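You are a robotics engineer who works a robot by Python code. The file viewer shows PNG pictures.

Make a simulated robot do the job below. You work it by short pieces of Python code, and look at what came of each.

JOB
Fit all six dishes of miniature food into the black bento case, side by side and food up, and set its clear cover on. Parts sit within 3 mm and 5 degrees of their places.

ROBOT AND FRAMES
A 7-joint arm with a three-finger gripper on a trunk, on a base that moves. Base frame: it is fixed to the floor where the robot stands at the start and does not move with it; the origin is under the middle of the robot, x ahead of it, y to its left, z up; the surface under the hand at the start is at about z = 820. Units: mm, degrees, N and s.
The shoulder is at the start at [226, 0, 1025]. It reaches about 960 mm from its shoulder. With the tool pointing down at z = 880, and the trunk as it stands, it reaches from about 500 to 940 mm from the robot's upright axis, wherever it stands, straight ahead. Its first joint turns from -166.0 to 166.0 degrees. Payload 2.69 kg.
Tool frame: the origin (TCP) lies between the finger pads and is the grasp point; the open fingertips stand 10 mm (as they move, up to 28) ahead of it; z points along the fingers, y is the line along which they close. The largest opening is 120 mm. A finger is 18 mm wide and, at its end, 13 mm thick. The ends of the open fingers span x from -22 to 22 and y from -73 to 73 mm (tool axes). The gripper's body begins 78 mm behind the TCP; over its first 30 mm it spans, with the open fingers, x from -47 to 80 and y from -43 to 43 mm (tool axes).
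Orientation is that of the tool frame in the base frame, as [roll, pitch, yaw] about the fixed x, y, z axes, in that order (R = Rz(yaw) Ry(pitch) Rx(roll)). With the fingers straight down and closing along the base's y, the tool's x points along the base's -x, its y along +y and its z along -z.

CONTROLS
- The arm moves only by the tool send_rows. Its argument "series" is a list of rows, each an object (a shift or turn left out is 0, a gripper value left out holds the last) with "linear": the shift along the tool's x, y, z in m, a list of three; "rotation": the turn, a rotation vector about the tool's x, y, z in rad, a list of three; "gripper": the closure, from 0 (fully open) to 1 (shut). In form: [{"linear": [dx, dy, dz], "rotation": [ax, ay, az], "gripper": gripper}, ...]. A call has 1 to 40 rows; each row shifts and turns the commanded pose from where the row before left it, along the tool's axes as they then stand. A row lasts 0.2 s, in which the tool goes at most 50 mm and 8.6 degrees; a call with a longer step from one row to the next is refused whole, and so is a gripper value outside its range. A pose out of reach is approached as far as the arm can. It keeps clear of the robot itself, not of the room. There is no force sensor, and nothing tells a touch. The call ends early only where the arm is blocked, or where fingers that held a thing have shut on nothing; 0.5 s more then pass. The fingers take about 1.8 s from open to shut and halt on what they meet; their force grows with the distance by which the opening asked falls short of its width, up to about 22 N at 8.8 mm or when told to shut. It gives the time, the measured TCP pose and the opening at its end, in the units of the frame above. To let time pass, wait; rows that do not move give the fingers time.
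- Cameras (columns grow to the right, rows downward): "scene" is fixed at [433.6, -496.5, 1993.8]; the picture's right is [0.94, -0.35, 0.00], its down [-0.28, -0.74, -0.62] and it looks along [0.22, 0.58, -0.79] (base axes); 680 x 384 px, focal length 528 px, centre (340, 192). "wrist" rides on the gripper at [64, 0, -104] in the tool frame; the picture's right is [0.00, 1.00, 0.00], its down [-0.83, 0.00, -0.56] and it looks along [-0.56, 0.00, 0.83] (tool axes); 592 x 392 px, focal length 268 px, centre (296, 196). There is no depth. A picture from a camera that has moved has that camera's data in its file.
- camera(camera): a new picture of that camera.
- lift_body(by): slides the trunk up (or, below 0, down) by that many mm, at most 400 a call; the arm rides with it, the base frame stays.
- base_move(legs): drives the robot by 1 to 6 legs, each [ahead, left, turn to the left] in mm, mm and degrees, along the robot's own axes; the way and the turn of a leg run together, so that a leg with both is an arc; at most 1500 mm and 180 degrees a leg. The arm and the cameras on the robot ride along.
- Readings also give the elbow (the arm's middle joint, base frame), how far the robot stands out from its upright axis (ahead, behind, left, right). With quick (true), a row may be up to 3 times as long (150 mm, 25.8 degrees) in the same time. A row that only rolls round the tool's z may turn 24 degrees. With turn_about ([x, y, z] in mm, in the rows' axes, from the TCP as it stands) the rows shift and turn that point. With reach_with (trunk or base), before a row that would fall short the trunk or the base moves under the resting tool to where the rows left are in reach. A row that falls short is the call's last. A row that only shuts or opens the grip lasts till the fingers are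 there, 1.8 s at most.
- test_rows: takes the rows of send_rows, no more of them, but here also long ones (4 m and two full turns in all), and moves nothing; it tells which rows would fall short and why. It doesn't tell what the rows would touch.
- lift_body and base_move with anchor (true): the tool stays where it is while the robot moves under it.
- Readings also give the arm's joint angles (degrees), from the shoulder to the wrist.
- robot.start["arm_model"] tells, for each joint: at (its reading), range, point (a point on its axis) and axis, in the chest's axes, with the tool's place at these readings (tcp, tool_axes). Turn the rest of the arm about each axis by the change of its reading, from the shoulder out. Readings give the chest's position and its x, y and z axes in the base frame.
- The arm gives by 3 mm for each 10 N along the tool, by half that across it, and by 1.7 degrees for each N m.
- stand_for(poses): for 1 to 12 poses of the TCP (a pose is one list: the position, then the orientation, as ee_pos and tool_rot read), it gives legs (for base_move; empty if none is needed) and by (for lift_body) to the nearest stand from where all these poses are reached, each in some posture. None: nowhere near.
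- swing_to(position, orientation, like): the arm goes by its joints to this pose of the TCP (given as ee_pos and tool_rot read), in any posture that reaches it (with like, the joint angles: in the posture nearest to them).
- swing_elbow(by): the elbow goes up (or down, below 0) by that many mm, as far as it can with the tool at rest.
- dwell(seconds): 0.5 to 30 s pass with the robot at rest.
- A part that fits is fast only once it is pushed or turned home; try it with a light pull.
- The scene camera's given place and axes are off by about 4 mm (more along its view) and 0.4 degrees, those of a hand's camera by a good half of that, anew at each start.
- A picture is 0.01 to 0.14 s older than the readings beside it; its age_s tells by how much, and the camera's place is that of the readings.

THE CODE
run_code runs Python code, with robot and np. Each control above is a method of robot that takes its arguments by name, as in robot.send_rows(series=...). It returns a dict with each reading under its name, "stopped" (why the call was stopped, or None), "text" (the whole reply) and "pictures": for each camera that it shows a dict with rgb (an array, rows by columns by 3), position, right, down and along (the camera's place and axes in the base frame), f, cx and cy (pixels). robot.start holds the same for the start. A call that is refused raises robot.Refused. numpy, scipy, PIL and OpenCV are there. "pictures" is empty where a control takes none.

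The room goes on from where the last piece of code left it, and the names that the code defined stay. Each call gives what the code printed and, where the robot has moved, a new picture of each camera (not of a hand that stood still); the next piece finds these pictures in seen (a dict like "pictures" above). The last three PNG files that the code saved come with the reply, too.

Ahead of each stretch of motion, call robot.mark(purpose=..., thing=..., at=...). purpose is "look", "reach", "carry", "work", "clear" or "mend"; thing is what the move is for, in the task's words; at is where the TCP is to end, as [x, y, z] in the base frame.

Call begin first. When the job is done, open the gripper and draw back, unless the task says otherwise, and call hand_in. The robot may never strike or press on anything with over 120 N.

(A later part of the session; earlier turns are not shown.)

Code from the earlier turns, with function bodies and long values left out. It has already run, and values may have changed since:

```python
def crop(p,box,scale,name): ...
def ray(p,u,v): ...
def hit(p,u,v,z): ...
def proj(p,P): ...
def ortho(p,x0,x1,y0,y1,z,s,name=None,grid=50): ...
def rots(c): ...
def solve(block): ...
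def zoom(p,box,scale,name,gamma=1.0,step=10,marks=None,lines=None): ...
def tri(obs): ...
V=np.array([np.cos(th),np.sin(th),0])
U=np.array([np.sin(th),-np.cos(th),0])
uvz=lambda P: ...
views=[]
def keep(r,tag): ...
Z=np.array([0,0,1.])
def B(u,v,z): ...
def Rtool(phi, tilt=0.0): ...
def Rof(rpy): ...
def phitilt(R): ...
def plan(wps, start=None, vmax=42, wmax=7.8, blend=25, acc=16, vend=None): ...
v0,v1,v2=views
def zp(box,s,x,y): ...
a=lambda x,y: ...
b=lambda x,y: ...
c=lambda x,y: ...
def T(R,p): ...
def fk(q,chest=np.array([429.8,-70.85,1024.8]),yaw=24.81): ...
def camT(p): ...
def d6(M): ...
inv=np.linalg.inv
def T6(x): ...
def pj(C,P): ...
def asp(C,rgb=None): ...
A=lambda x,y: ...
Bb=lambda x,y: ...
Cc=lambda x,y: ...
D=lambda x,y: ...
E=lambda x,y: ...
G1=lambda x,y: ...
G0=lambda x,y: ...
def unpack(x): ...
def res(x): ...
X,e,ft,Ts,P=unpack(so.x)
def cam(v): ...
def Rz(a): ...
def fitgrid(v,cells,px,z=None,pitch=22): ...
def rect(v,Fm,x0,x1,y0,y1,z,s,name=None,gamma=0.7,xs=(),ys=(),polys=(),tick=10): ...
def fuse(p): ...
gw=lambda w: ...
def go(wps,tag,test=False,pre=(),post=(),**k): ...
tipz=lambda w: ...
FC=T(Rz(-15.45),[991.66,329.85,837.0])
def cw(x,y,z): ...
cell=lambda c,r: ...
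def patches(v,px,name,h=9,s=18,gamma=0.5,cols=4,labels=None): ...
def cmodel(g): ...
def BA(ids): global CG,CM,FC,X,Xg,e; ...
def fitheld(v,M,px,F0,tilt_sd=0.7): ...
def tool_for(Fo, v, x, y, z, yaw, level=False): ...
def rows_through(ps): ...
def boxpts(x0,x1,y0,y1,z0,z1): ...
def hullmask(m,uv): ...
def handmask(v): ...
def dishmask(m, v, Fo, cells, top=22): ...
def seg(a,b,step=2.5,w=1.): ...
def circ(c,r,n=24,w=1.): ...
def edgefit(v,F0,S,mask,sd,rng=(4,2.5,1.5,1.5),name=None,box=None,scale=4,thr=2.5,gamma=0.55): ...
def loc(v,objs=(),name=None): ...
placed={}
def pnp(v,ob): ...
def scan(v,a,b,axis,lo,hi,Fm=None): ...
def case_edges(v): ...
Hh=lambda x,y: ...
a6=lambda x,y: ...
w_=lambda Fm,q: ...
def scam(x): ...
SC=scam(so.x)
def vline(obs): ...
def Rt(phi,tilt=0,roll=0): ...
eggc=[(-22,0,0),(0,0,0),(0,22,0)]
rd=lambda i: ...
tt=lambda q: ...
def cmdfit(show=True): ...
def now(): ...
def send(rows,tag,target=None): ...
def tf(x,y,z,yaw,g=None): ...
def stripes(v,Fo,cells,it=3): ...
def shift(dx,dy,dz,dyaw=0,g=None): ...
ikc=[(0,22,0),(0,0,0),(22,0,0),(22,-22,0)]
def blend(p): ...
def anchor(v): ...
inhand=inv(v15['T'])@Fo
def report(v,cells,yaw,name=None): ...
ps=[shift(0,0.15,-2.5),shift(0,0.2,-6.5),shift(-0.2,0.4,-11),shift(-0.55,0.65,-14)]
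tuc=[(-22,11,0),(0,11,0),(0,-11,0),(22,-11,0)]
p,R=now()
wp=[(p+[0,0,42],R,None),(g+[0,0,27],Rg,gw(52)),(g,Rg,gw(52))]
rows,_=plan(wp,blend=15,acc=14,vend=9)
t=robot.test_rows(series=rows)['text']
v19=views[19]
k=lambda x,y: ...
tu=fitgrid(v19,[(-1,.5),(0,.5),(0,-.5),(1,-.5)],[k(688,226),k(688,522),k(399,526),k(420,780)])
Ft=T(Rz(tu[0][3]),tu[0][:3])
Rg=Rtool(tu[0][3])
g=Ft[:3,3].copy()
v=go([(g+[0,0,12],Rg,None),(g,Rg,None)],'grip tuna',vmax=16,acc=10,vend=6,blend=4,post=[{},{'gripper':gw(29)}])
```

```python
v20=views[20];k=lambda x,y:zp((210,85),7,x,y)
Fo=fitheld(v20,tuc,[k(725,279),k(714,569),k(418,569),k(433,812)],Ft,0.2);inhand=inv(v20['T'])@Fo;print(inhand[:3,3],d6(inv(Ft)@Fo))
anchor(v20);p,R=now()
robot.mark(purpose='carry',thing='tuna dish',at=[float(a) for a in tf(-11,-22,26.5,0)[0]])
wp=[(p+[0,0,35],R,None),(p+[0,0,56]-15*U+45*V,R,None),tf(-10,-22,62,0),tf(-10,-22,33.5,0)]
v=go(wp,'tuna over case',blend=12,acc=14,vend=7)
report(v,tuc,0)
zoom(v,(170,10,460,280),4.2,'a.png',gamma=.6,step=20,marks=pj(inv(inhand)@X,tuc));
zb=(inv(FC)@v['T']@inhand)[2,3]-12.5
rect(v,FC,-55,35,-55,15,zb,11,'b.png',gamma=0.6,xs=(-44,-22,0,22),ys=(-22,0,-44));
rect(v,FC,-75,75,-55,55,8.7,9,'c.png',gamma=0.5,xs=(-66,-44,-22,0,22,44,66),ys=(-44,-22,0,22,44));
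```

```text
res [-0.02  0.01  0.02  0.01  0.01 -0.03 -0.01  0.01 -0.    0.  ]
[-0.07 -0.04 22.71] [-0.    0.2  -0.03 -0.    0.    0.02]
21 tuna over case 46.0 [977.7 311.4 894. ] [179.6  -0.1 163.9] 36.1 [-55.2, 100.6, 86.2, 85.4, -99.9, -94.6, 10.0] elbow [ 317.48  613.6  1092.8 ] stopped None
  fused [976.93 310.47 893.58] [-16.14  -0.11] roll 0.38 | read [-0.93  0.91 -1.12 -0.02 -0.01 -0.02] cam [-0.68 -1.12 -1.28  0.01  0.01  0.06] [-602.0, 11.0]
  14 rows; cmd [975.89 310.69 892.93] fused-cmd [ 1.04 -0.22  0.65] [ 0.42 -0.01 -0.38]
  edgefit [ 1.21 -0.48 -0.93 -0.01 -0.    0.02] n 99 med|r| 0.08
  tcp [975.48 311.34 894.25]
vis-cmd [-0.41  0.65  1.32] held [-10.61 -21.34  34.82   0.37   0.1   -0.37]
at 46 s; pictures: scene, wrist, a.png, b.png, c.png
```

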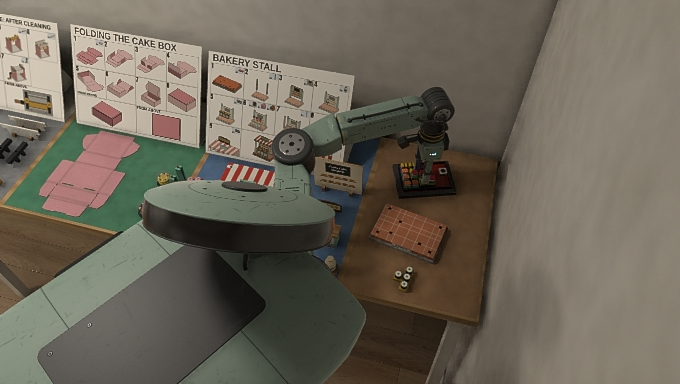

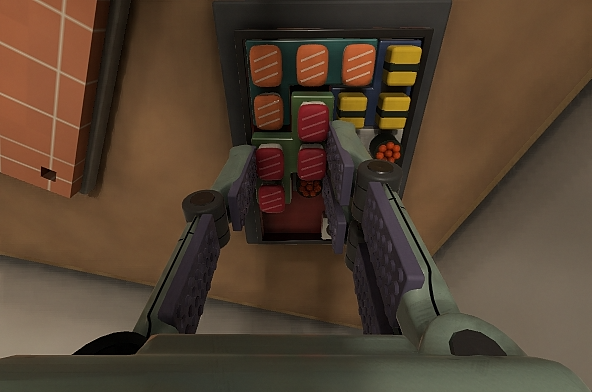

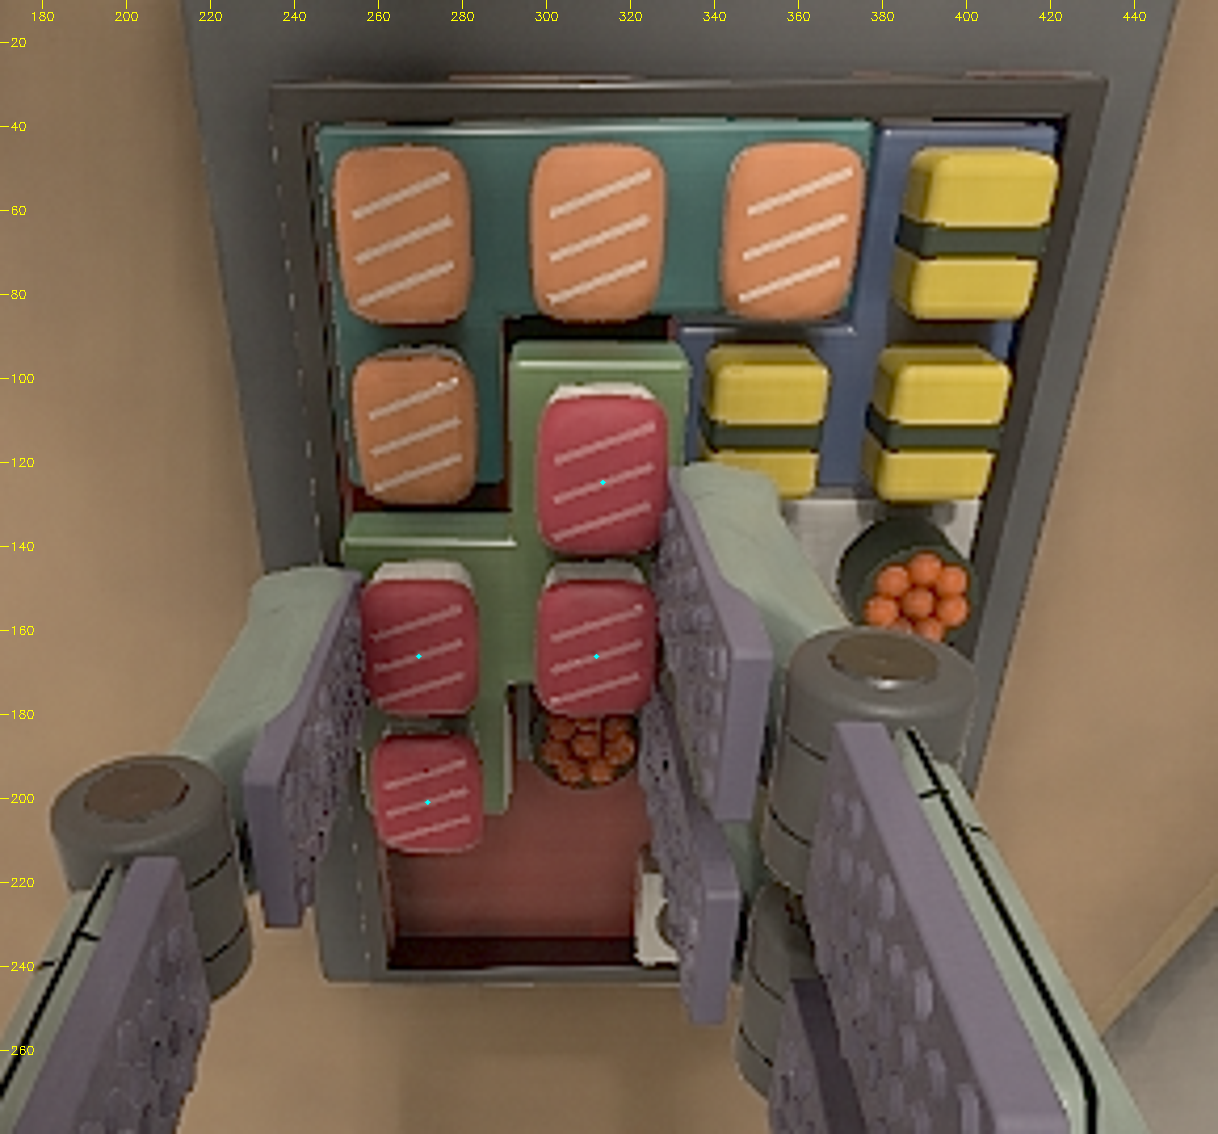

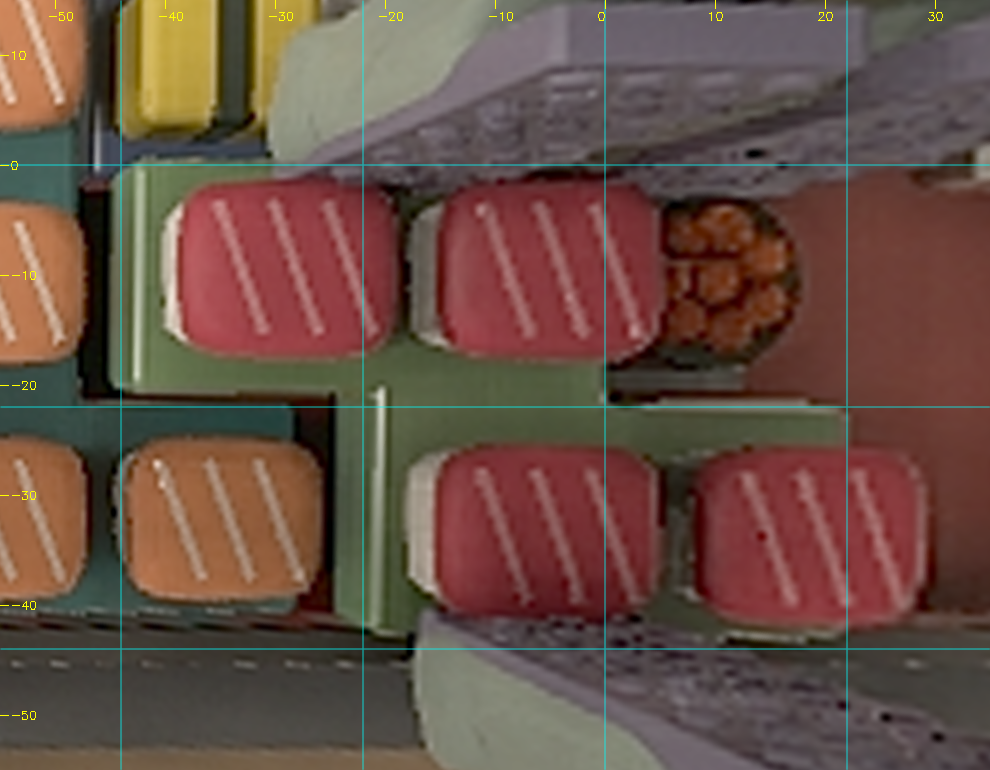

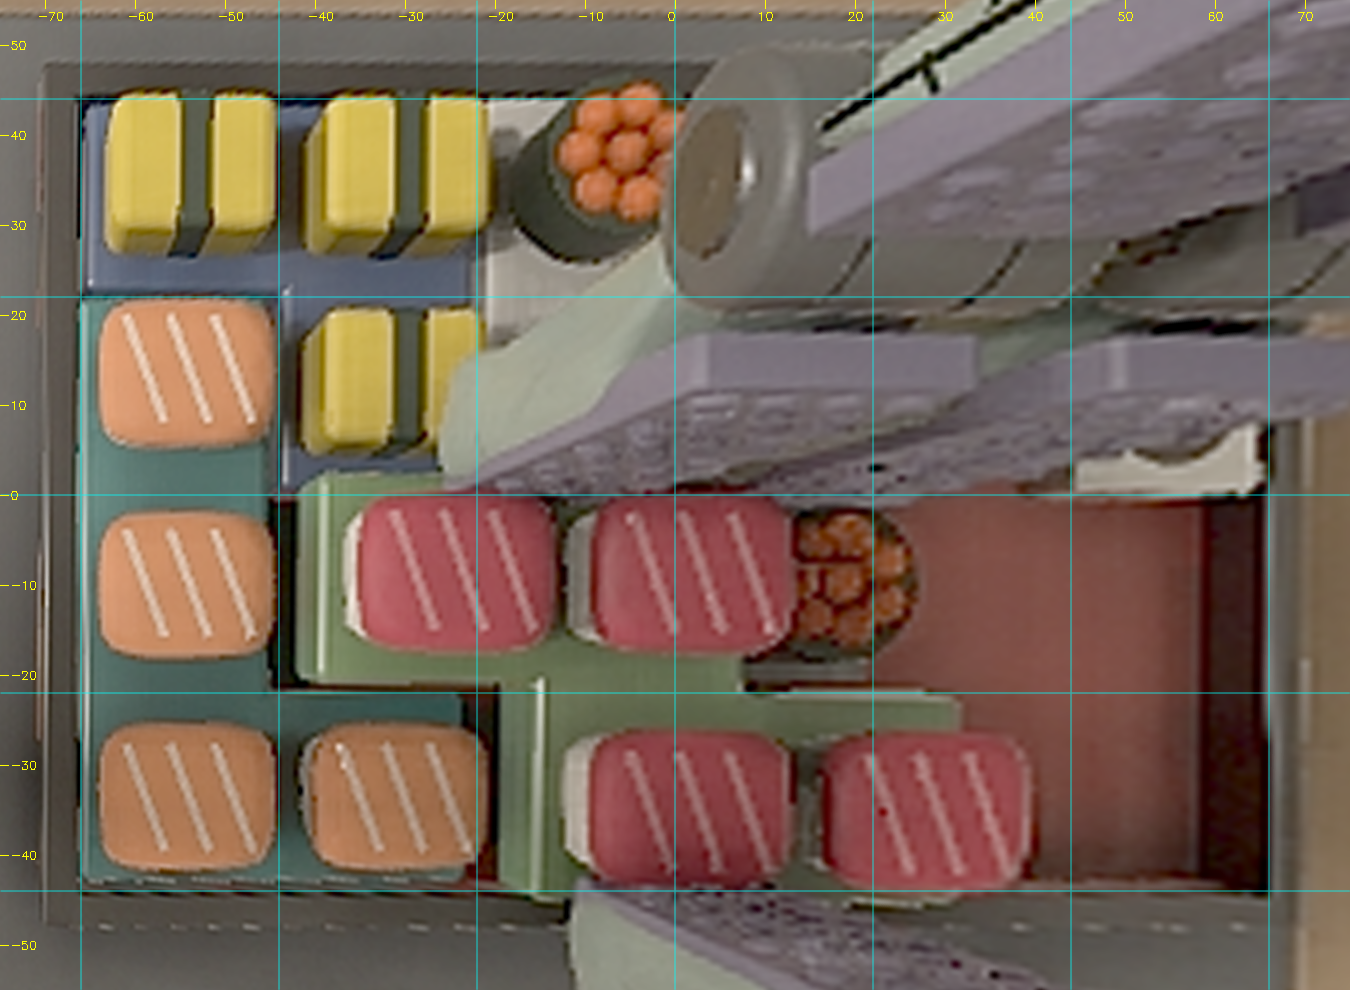

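```python
ps=[shift(-0.65,-0.7,-1.5,0.25),shift(-0.65,-0.7,-3.5,0.25),shift(-0.65,-0.7,-6,0.25),shift(-0.65,-0.7,-8.0,0.25)]
robot.mark(purpose='carry',thing='tuna dish',at=[float(a) for a in ps[-1][0]])
v=send(rows_through(ps),'tuna down')
report(v,tuc,0)
zoom(v,(170,10,460,280),4.2,'a.png',gamma=.6,step=20,marks=pj(inv(inhand)@X,tuc));
zb=(inv(FC)@v['T']@inhand)[2,3]-12.5
rect(v,FC,-55,35,-55,15,zb,11,'b.png',gamma=0.6,xs=(-44,-22,0,22),ys=(-22,0,-44));
```

```text
22 tuna down 47.1 [976.5 311.1 885.4] [179.6  -0.2 164.4] 36.1 [-55.4, 99.9, 86.6, 85.9, -99.3, -94.1, 9.3] elbow [ 316.33  614.   1090.3 ] stopped None
  fused [975.9  310.29 885.38] [-15.62  -0.14] roll 0.35 | read [-0.65  0.53 -0.76 -0.06  0.08  0.  ] cam [-0.4  -1.46 -1.61 -0.   -0.    0.05] [-602.0, 11.0]
  4 rows; cmd [975.08 310.19 884.93] fused-cmd [0.82 0.1  0.46] [ 0.4   0.03 -0.11]
  edgefit [ 0.9  -0.78 -1.56  0.   -0.01 -0.05] n 105 med|r| 0.08
  tcp [974.93 311.23 886.77]
vis-cmd [-0.14  1.04  1.84] held [-11.12 -21.61  27.34   0.34   0.13   0.2 ]
at 47 s; pictures: scene, wrist, a.png, b.png
```

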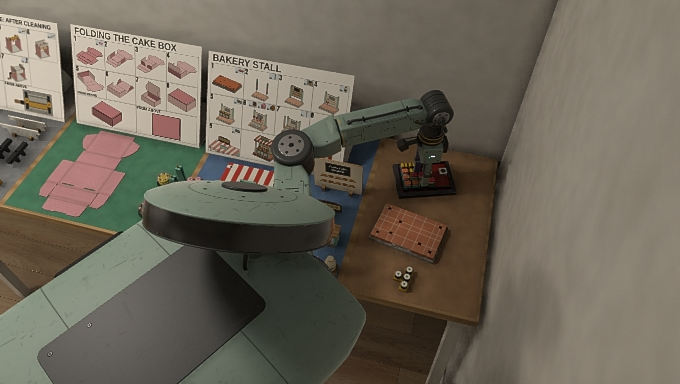

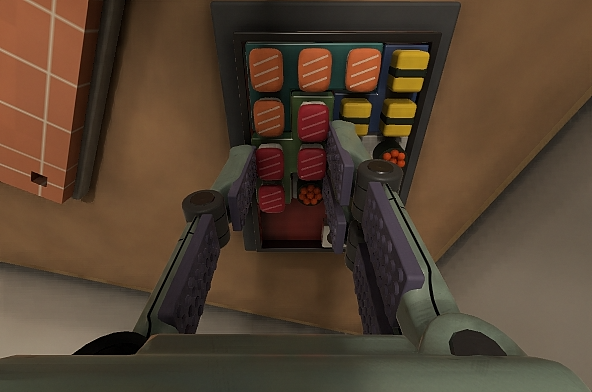

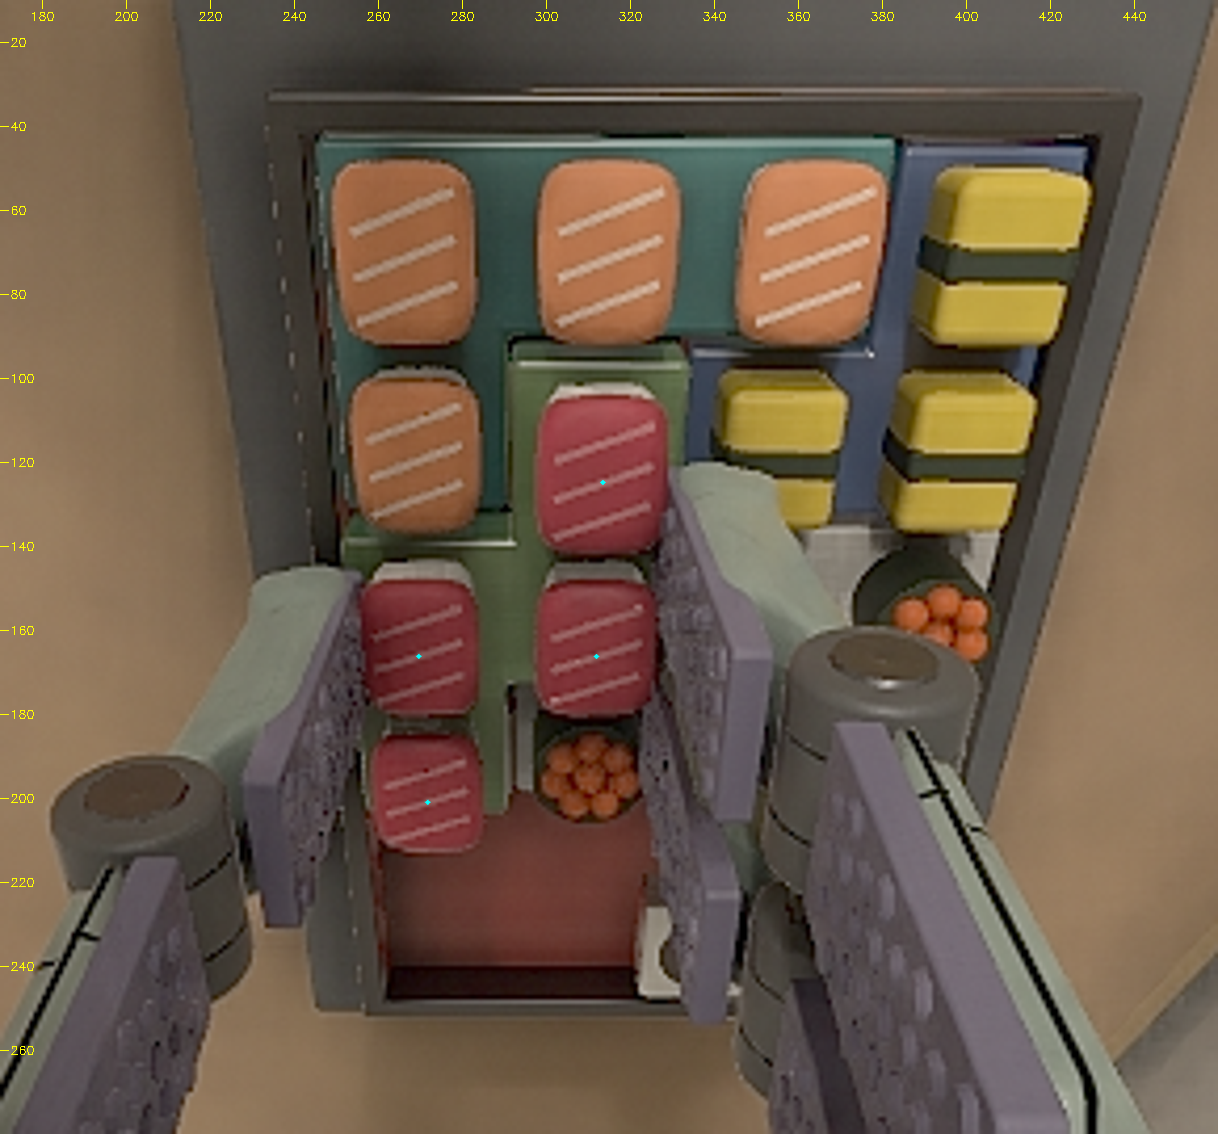

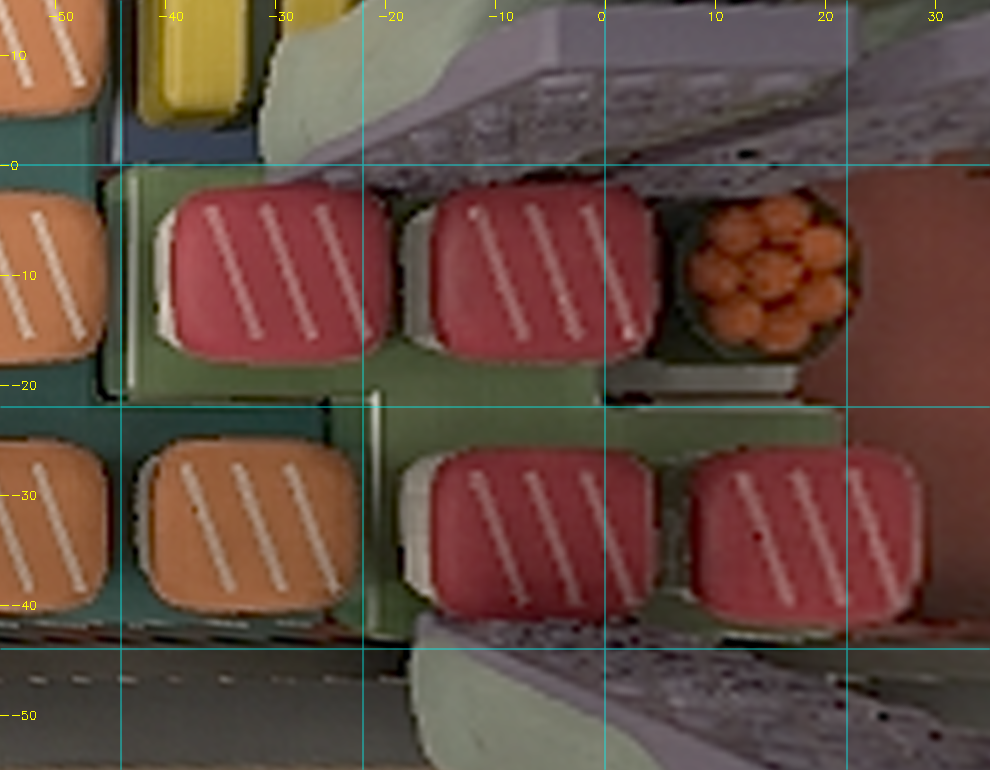

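```python
p,R=now()
robot.mark(purpose='clear',thing='tuna dish',at=[float(a) for a in p+[0,0,30]])
v=send([{'gripper':gw(43)}],'tuna released')
placed['tuna']=(FC@T(Rz(0),[-11.1,-21.8,21.3]),tuc)
loc(v);rect(v,FC,-75,75,-55,55,8.7,9,'c.png',gamma=0.5,xs=(-66,-44,-22,0,22,44,66),ys=(-44,-22,0,22,44));
zoom(v,(170,10,460,280),4.2,'a.png',gamma=.6,step=20,marks=np.concatenate([pj(inv(Fo_)@v['C'],c_) for Fo_,c_ in placed.values()]));
```

```text
23 tuna released 47.7 [976.4 311.1 885.4] [179.6  -0.2 164.4] 43.8 [-55.4, 100.0, 86.6, 85.9, -99.3, -94.1, 9.3] elbow [ 316.33  614.   1090.3 ] stopped None
  fused [975.86 310.4  885.69] [-15.62  -0.14] roll 0.40 | read [-0.58  0.26 -0.04  0.04  0.07  0.  ] cam [-0.33 -1.72 -0.89  0.09 -0.01  0.06] [-602.0, 11.0]
  1 rows; cmd [975.08 310.19 884.93] fused-cmd [0.78 0.21 0.76] [ 0.45  0.02 -0.11]
  edgefit [ 0.92 -0.73 -1.35  0.01 -0.   -0.06] n 123 med|r| 0.09
  tcp [974.88 311.26 886.74]
at 48 s; pictures: scene, wrist, c.png, a.png
```

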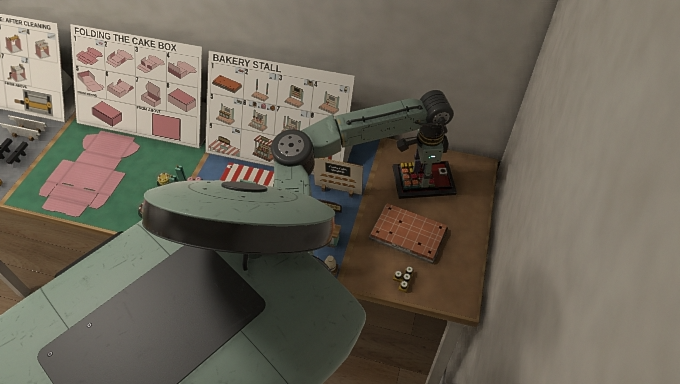

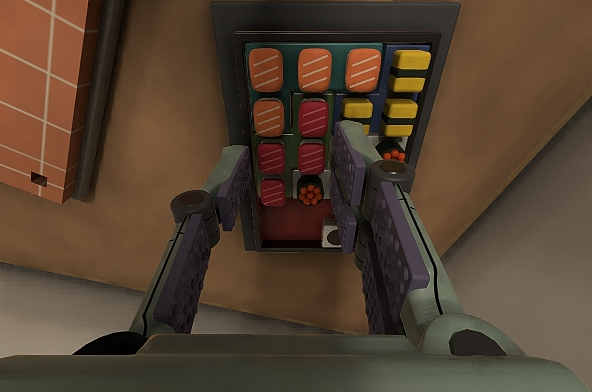

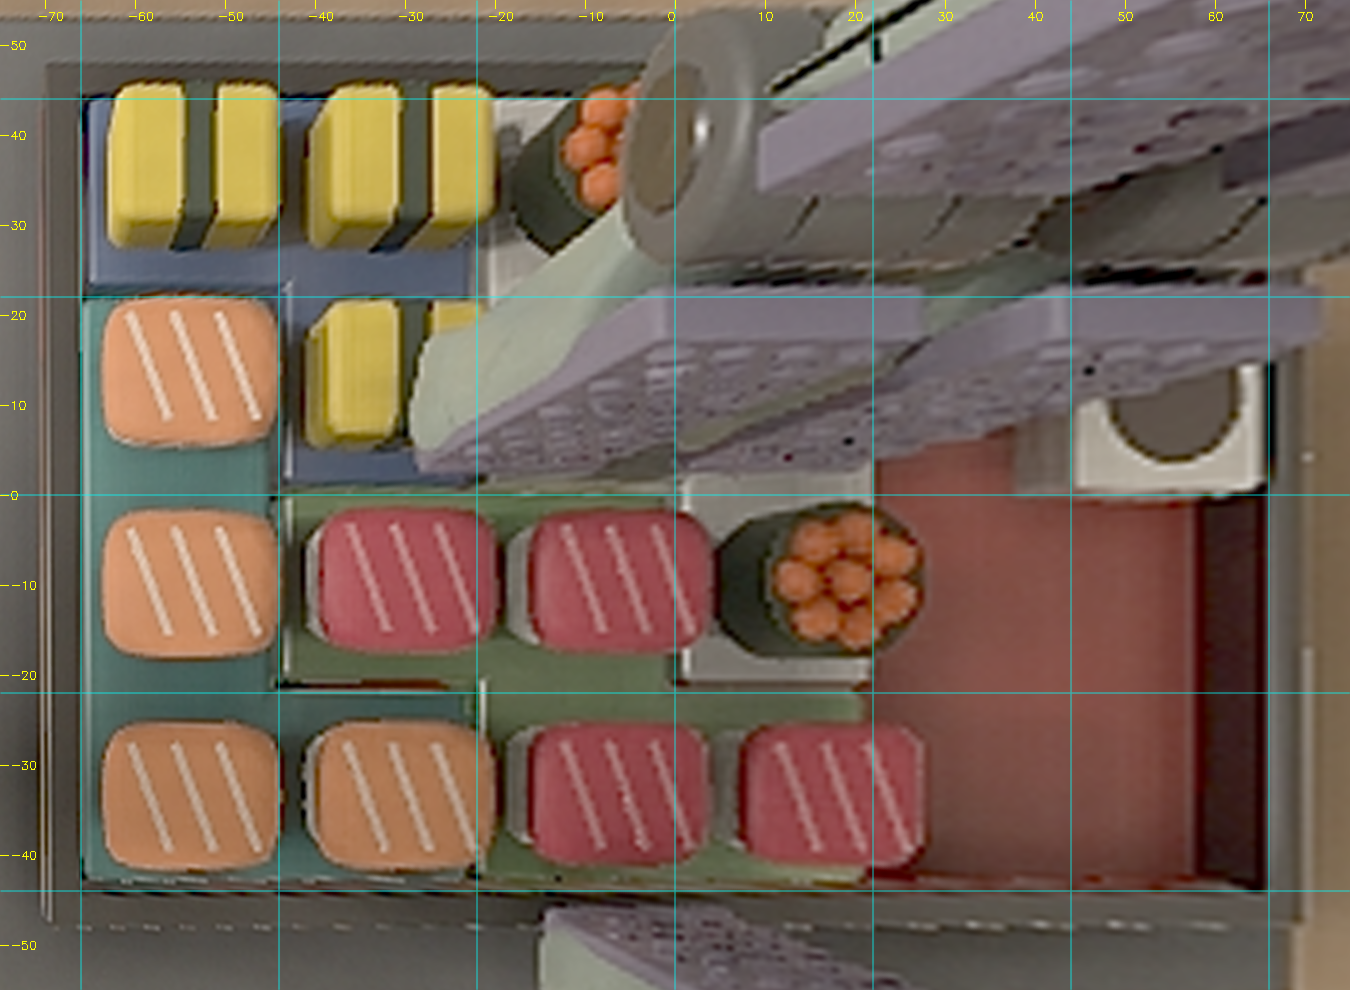

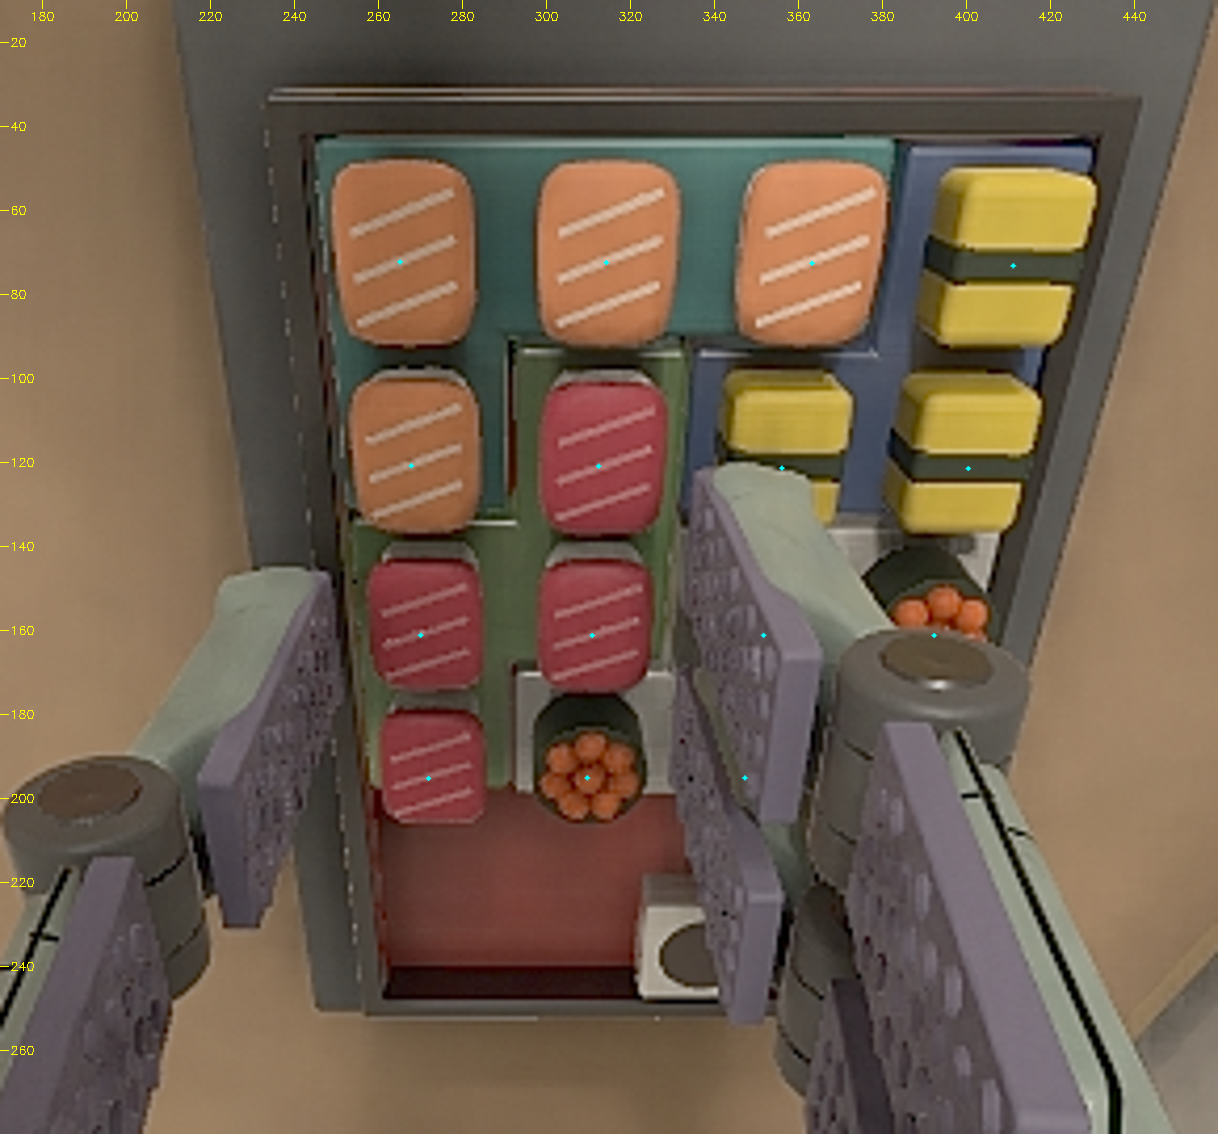

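```python
placed['egg']=(FC@T(Rz(90),[-32.9,33.4,21.3]),eggc);placed['tuna']=(FC@T(Rz(0),[-11.3,-21.3,21.3]),tuc)
c0,c1=cam(v0),cam(v1)
for n,o in {'post peg':[(c0,456.5,25.5),(SC,177.3,165.8)],'mochi a':[(c0,421.3,53.8),(SC,196.7,184.8)],'mochi b':[(c0,438.8,61.4),(SC,198,178.5),(c1,)+G1(1146,80)[1:]],
 'knob':[(c0,)+G0(390,513)[1:],(SC,241.8,218.7)]}.items():
    P,e_=tri(o);print(n,P,uvz(P),e_)
for q in[(421.3,53.8),(438.8,61.4)]:P=hit(c0,*q,841.5);print('mochi',P,uvz(P))
for q in[(196.7,184.8),(198,178.5),(190,178.6),(188.7,185)]:P=hit(SC,*q,841.5);print('mochi sc',P,uvz(P))
for z in(950,958):print('post top',[uvz(hit(c0,*q,z))[:2] for q in[(451.5,8.8),(465.8,24.5),(446.5,45),(432.8,30.7)]])
print('post foot',[uvz(hit(c0,*q,829))[:2] for q in[(387.5,13),(379.5,25.5),(385,33)]],'rack',uvz(hit(c0,388,45.5,819)),uvz(hit(SC,197.5,198.5,819)))
print('roof',[uvz(hit(c1,*G1(*q)[1:],837))[:2] for q in[(797,100),(927,582)]])
print('cake',uvz(hit(SC,163.5,177.5,850)),uvz(hit(SC,163.5,182,820)))
print('board bottom',uvz(hit(c1,518,99,819)),uvz(hit(c0,1241/2.3,194/2.3,819)),uvz(hit(c0,1361/2.3,88/2.3,819)))
for z in(1060,1080,1100):print('board top',uvz(hit(SC,459/2.2,113/2.2,z)),uvz(hit(SC,779/2.2,167/2.2,z)))
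FT=T(np.stack([U,V,Z],1),[0,0,0])
rect(v0,FT,-80,120,560,800,841,5,'a.png',tick=20);
rect(v1,FT,-80,120,560,800,841,5,'b.png',tick=20);
```

```text
post peg [349.08 489.64 969.32] [ -2.67 601.33 969.32] [array([-0. ,  0.3]), array([-0.,  0.])]
mochi a [377.58 527.21 836.16] [ -1.47 648.48 836.16] [array([-0. , -0.1]), array([ 0., -0.])]
mochi b [384.78 547.11 838.72] [ -7.25 668.83 838.72] [array([-0.1,  0.1]), array([-0.3, -0.1]), array([-0.7,  0.5])]
knob [468.36 346.84 864.8 ] [177.57 555.09 864.8 ] [array([-0.1, -0.1]), array([ 0., -0.])]
mochi [377.13 525.04 841.5 ] [ -0.57 646.44 841.5 ]
mochi [384.36 545.85 841.5 ] [ -6.86 667.56 841.5 ]
mochi sc [377.77 522.45 841.5 ] [  1.46 644.72 841.5 ]
mochi sc [385.57 544.1  841.5 ] [ -4.85 666.85 841.5 ]
mochi sc [364.2  551.66 841.5 ] [-26.61 660.5  841.5 ]
mochi sc [356.54 529.58 841.5 ] [-19.93 638.1  841.5 ]
post top [array([-11.86, 598.84]), array([-12.11, 613.91]), array([  3.  , 613.51]), array([  3.13, 598.89])]
post top [array([ -9.5 , 595.87]), array([ -9.74, 610.37]), array([  4.81, 609.99]), array([  4.93, 595.91])]
post foot [array([ -6.72, 593.47]), array([  5.81, 594.7 ]), array([  7.16, 604.35])] rack [ 12.3  618.45 819.  ] [ 12.35 615.28 819.  ]
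roof [array([ 53.54, 638.02]), array([ 53.11, 751.2 ])]
cake [-95.64 638.44 850.  ] [-107.15  643.75  820.  ]
board bottom [-41.64 785.92 819.  ] [-66.34 796.99 819.  ] [-124.93  795.99  819.  ]
board top [ -54.29  953.81 1060.  ] [ 373.01  958.66 1060.  ]
board top [ -39.35  930.21 1080.  ] [ 378.78  934.95 1080.  ]
board top [ -24.42  906.6  1100.  ] [ 384.55  911.24 1100.  ]
at 48 s; pictures: a.png, b.png
```

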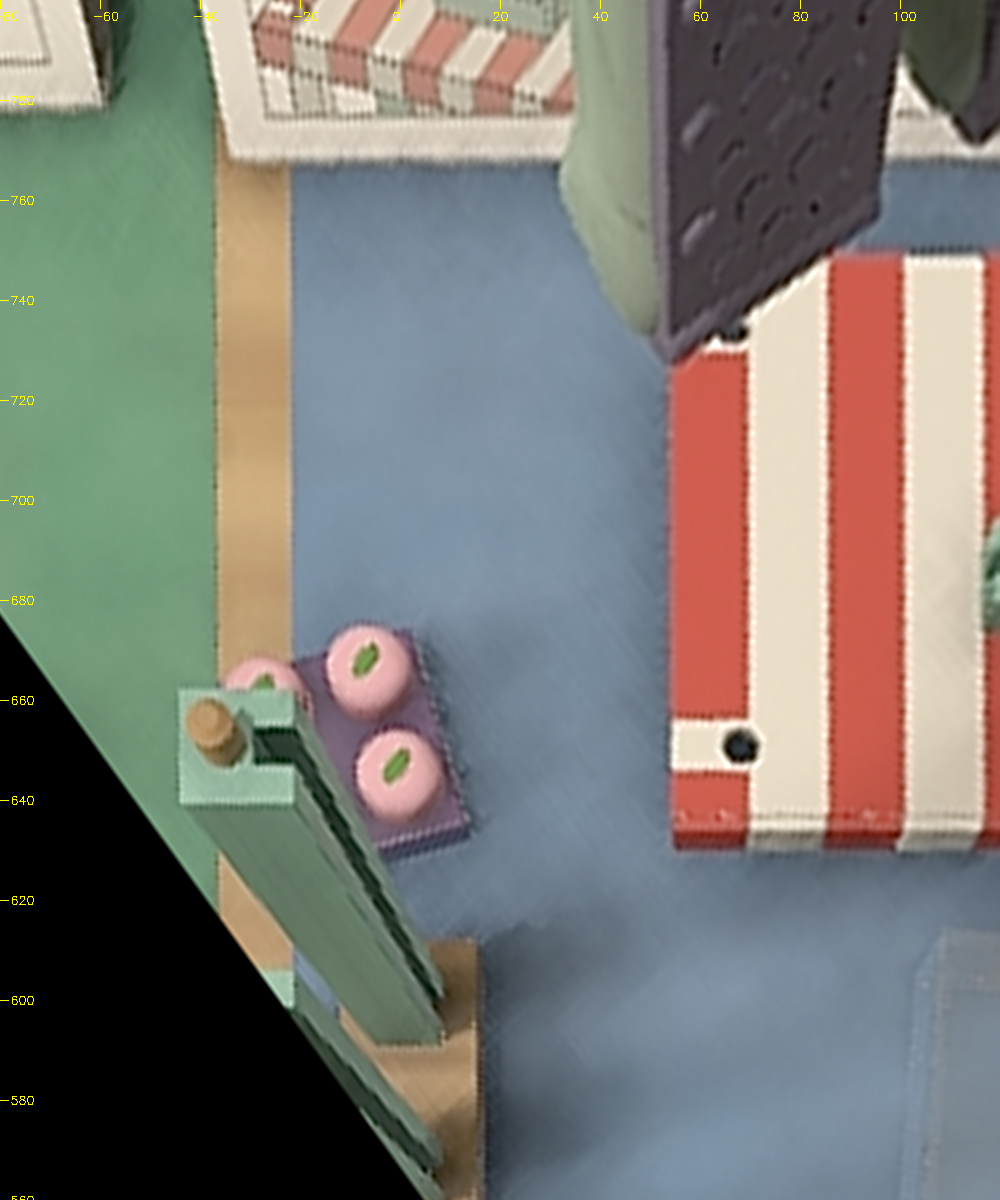

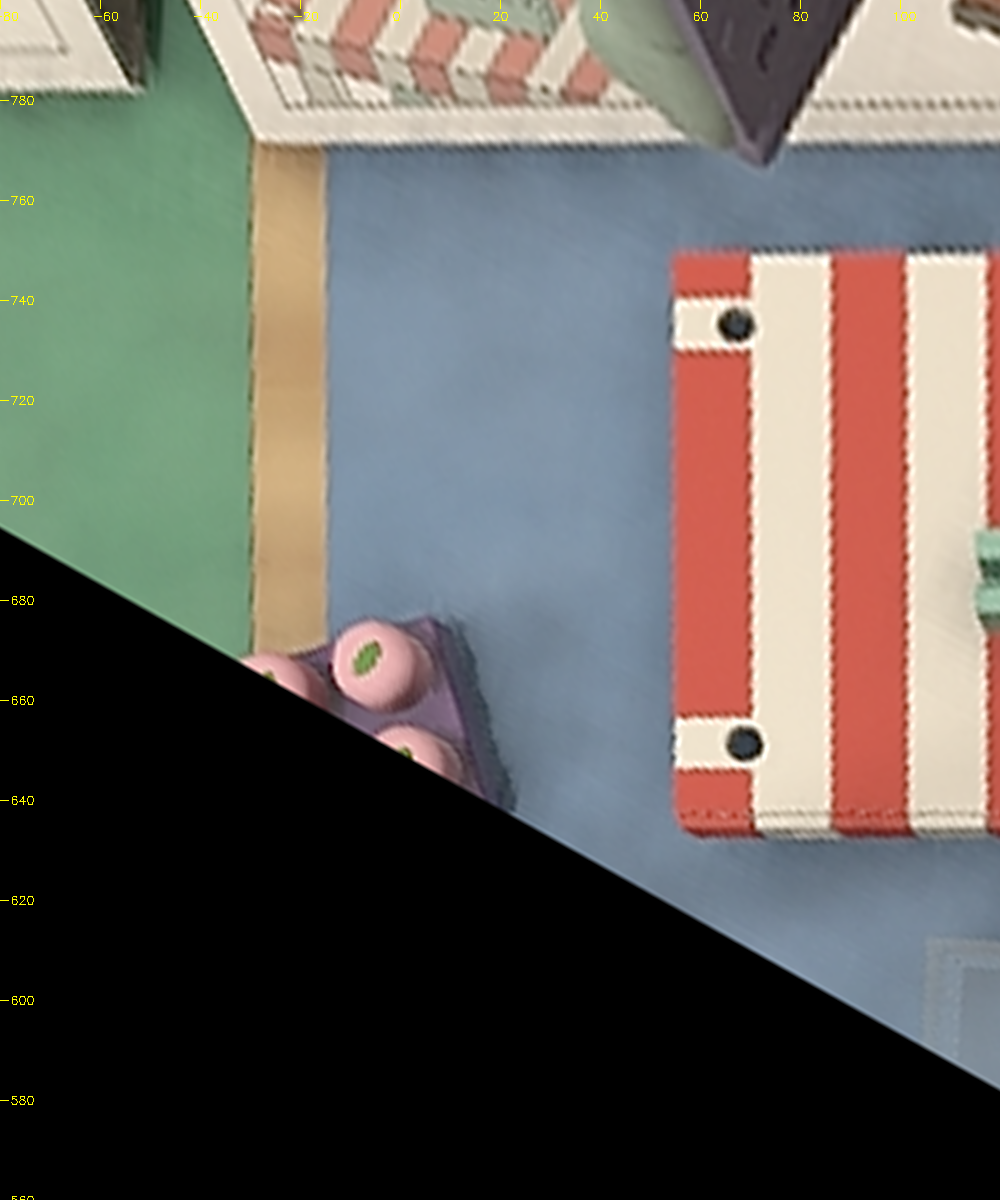

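```python
moc=[(-11,-11,0),(11,-11,0),(11,11,0),(-11,11,0)]
Fm=T(Rz(-109.2),B(-14.3,653.9,841));Rm=Rtool(-109.2,6);back=Rz(-109.2)@[-1,0,0]
p,R=now();g=Fm[:3,3]+back*10+[0,0,52]
wp=[(p+[0,0,45],R,None),(B(510,770,1010),Rtool(-35,1),gw(52)),(B(300,700,1005),Rtool(-65,3),gw(52)),(g+[0,0,35],Rm,gw(52)),(g,Rm,gw(52))]
rows,poses=plan(wp,blend=20,acc=14,vend=9)
for (p_,R_),r_ in zip(poses,rows):print(uvz(p_),np.array(phitilt(R_)))
t=robot.test_rows(series=rows)['text'];print(t)
if t.startswith('every'):
    robot.mark(purpose='reach',thing='mochi dish',at=[float(Fm[0,3]),float(Fm[1,3]),860])
    v=send(rows,'above mochi')
    rect(v,Fm,-35,35,-35,35,0,14,'a.png',xs=(-11,11),ys=(11,-11));
    post=[pj(v['C'],[B(u,v_,z) for u,v_ in[(-8.5,594),(6,594),(6,608.5),(-8.5,608.5),(-8.5,594)]]) for z in(829,870,900)]
    zoom(v,(200,100,380,340),4.6,'b.png',gamma=.7,marks=pj(inv(Fm)@v['C'],moc),lines=post);
```

```text
[610.26 821.32 894.6 ] [-15.51  -0.  ]
[609.61 820.99 917.69] [-15.64   0.01]
[591.92 811.93 944.58] [-19.08   0.18]
[562.04 796.64 968.44] [-24.89   0.48]
[532.15 781.34 992.31] [-30.69   0.78]
[ 499.6   766.68 1009.06] [-36.44   1.1 ]
[ 460.67  753.56 1008.83] [-42.05   1.47]
[ 421.48  740.49 1007.89] [-47.65   1.84]
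[ 382.29  727.43 1006.96] [-53.24   2.22]
[ 343.1   714.37 1006.03] [-58.84   2.59]
[ 303.85  701.97 1004.4 ] [-64.44   2.96]
[264.05 695.86 996.27] [-70.01   3.33]
[224.11 691.26 986.57] [-75.58   3.7 ]
[184.17 686.66 976.88] [-81.14   4.09]
[144.24 682.07 967.18] [-86.71   4.47]
[104.3  677.47 957.49] [-92.28   4.86]
[ 64.36 672.87 947.79] [-97.84   5.24]
[ 24.42 668.27 938.09] [-103.41    5.62]
[ -6.01 664.77 929.43] [-107.65    5.9 ]
[-16.6  663.55 913.87] [-109.12    6.  ]
[-17.15 663.49 899.21] [-109.2    6. ]
[-17.15 663.49 893.  ] [-109.2    6. ]
would fall short: row 20 (row 20: joint 7 at its end (1 is at the shoulder); short by 19.0 mm and 2.0 degrees; another posture of the arm reaches the last pose; with reach_with the robot looks for a place from which the rows are in reach)
at 48 s; pictures: scene, wrist
```

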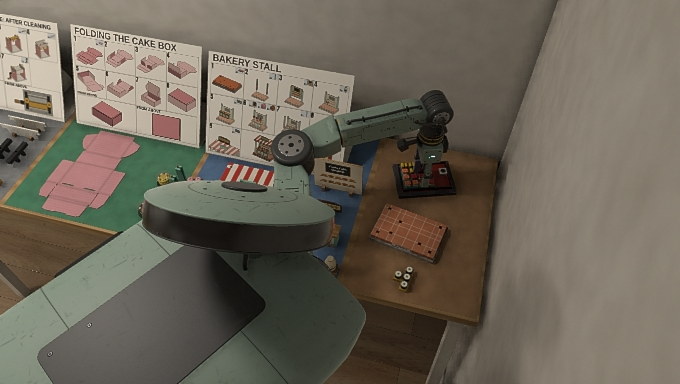

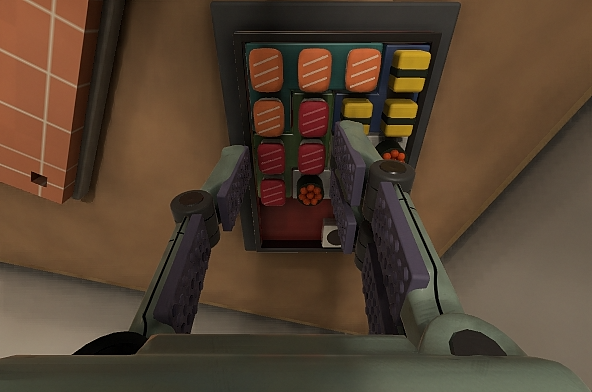

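```python
robot.mark(purpose='reach',thing='mochi dish',at=[float(Fm[0,3]),float(Fm[1,3]),860])
p,R=now()
v=go([(p+[0,0,45],R,None),(B(530,770,1010),Rtool(-35,1),gw(52))],'leaving case',blend=20,acc=16,vend=18)
def drive(legs,tag):
    global fk
    r=robot.base_move(legs=legs);print(r['text']);v=keep(r,tag)
    ax=r['chest axes'][0];fk.__defaults__=(np.array(r['chest position']),np.degrees(np.arctan2(ax[1],ax[0])))
    fuse(v);v['cmd']=v['T0'].copy();blend(v);anchor(v);return v
v=drive([[-23,91,0]],'sidestep')
wp=[(B(300,715,1005),Rtool(-60,3),None),(g+[0,0,35],Rm,None),(g,Rm,None)]
rows,poses=plan(wp,blend=20,acc=14,vend=9)
for (p_,R_),r_ in zip(poses,rows):print(uvz(p_),np.array(phitilt(R_)))
print(robot.test_rows(series=plan(wp+[(Fm[:3,3]+[0,0,18],Rtool(-112,6),None)],blend=2)[0])['text'])
loc(views[24]);rect(views[24],FC,-75,75,-55,55,8.7,8,'c.png',gamma=0.5,xs=(-66,-44,-22,0,22,44,66),ys=(-44,-22,0,22,44));
```

```text
24 leaving case 49.5 [ 879.7  316.3 1012.1] [179.4   1.  145.2] 52.2 [-69.4, 106.8, 72.3, 94.0, -108.8, -104.5, 29.8] elbow [ 247.93  564.04 1138.6 ] stopped None
  fused [ 878.87  316.   1012.02] [-34.85   1.02] roll 0.52 | read [-0.81  0.19 -0.18 -0.11  0.06 -0.05] cam [-0.36 -1.59 -0.19 -0.01  0.08  0.07] [-602.0, 11.0]
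  7 rows; cmd [ 879.95  315.42 1010.  ] fused-cmd [-1.08  0.58  2.02] [ 0.42 -0.32  0.15]
time_s: 51.0
ee_pos: [820.4, 389.1, 1011.9]
tool_rot: [179.5, 1.0, 145.2]
gripper_width: 52.2
joint angles: [-69.3, 106.8, 72.4, 93.9, -108.8, -104.6, 29.8]
elbow: [472.2, 387.8, 1139.9]
trunk travel left (down, up): [-602.0, 11.0]
robot x, y, heading: [255.8, -49.4, 24.7]
stands out: [746.0, 306.0, 377.0, 306.0]
chest position: [371.1, 2.0, 1026.0]
chest axes: [[0.9076, 0.4199, 0.0], [-0.4199, 0.9076, 0.0002], [0.0001, -0.0001, 1.0]]
25 sidestep 51.0 [ 820.4  389.1 1011.9] [179.5   1.  145.2] 52.2 [-69.3, 106.8, 72.4, 93.9, -108.8, -104.6, 29.8] elbow [ 156.76  590.58 1139.9 ] stopped None
  fused [ 820.11  388.79 1012.28] [-34.81   0.97] roll 0.37 | read [-0.51 -0.35  0.75 -0.12 -0.06 -0.01] cam [-0.95 -1.93  0.54  0.08 -0.05  0.02] [-602.0, 11.0]
[ 430.12  789.75 1011.84] [-36.34   1.09]
[ 409.61  777.97 1010.76] [-40.07   1.38]
[ 377.04  759.25 1009.05] [-45.99   1.85]
[ 340.84  738.46 1007.15] [-52.57   2.39]
[ 304.39  718.62 1004.72] [-59.13   2.92]
[265.1  709.33 996.53] [-65.41   3.32]
[225.05 702.83 986.8 ] [-71.63   3.69]
[185.01 696.32 977.08] [-77.84   4.08]
[144.96 689.82 967.36] [-84.05   4.47]
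[104.92 683.31 957.64] [-90.26   4.86]
[ 64.87 676.81 947.91] [-96.48   5.24]
[ 24.83 670.3  938.19] [-102.69    5.62]
[ -5.79 665.33 929.58] [-107.44    5.9 ]
[-16.58 663.58 914.04] [-109.11    5.99]
[-17.15 663.49 899.27] [-109.2    6. ]
[-17.15 663.49 893.  ] [-109.2    6. ]
would fall short: row 16 (row 16: the arm would meet the robot's body; short by 11.0 mm and 1.0 degrees; another posture of the arm reaches the last pose; with reach_with the robot looks for a place from which the rows are in reach)
  edgefit [ 1.94 -0.84 -0.41  0.01  0.01 -0.03] n 153 med|r| 0.08
  tcp [ 877.66  317.06 1011.61]
at 51 s; pictures: scene, wrist, c.png
```

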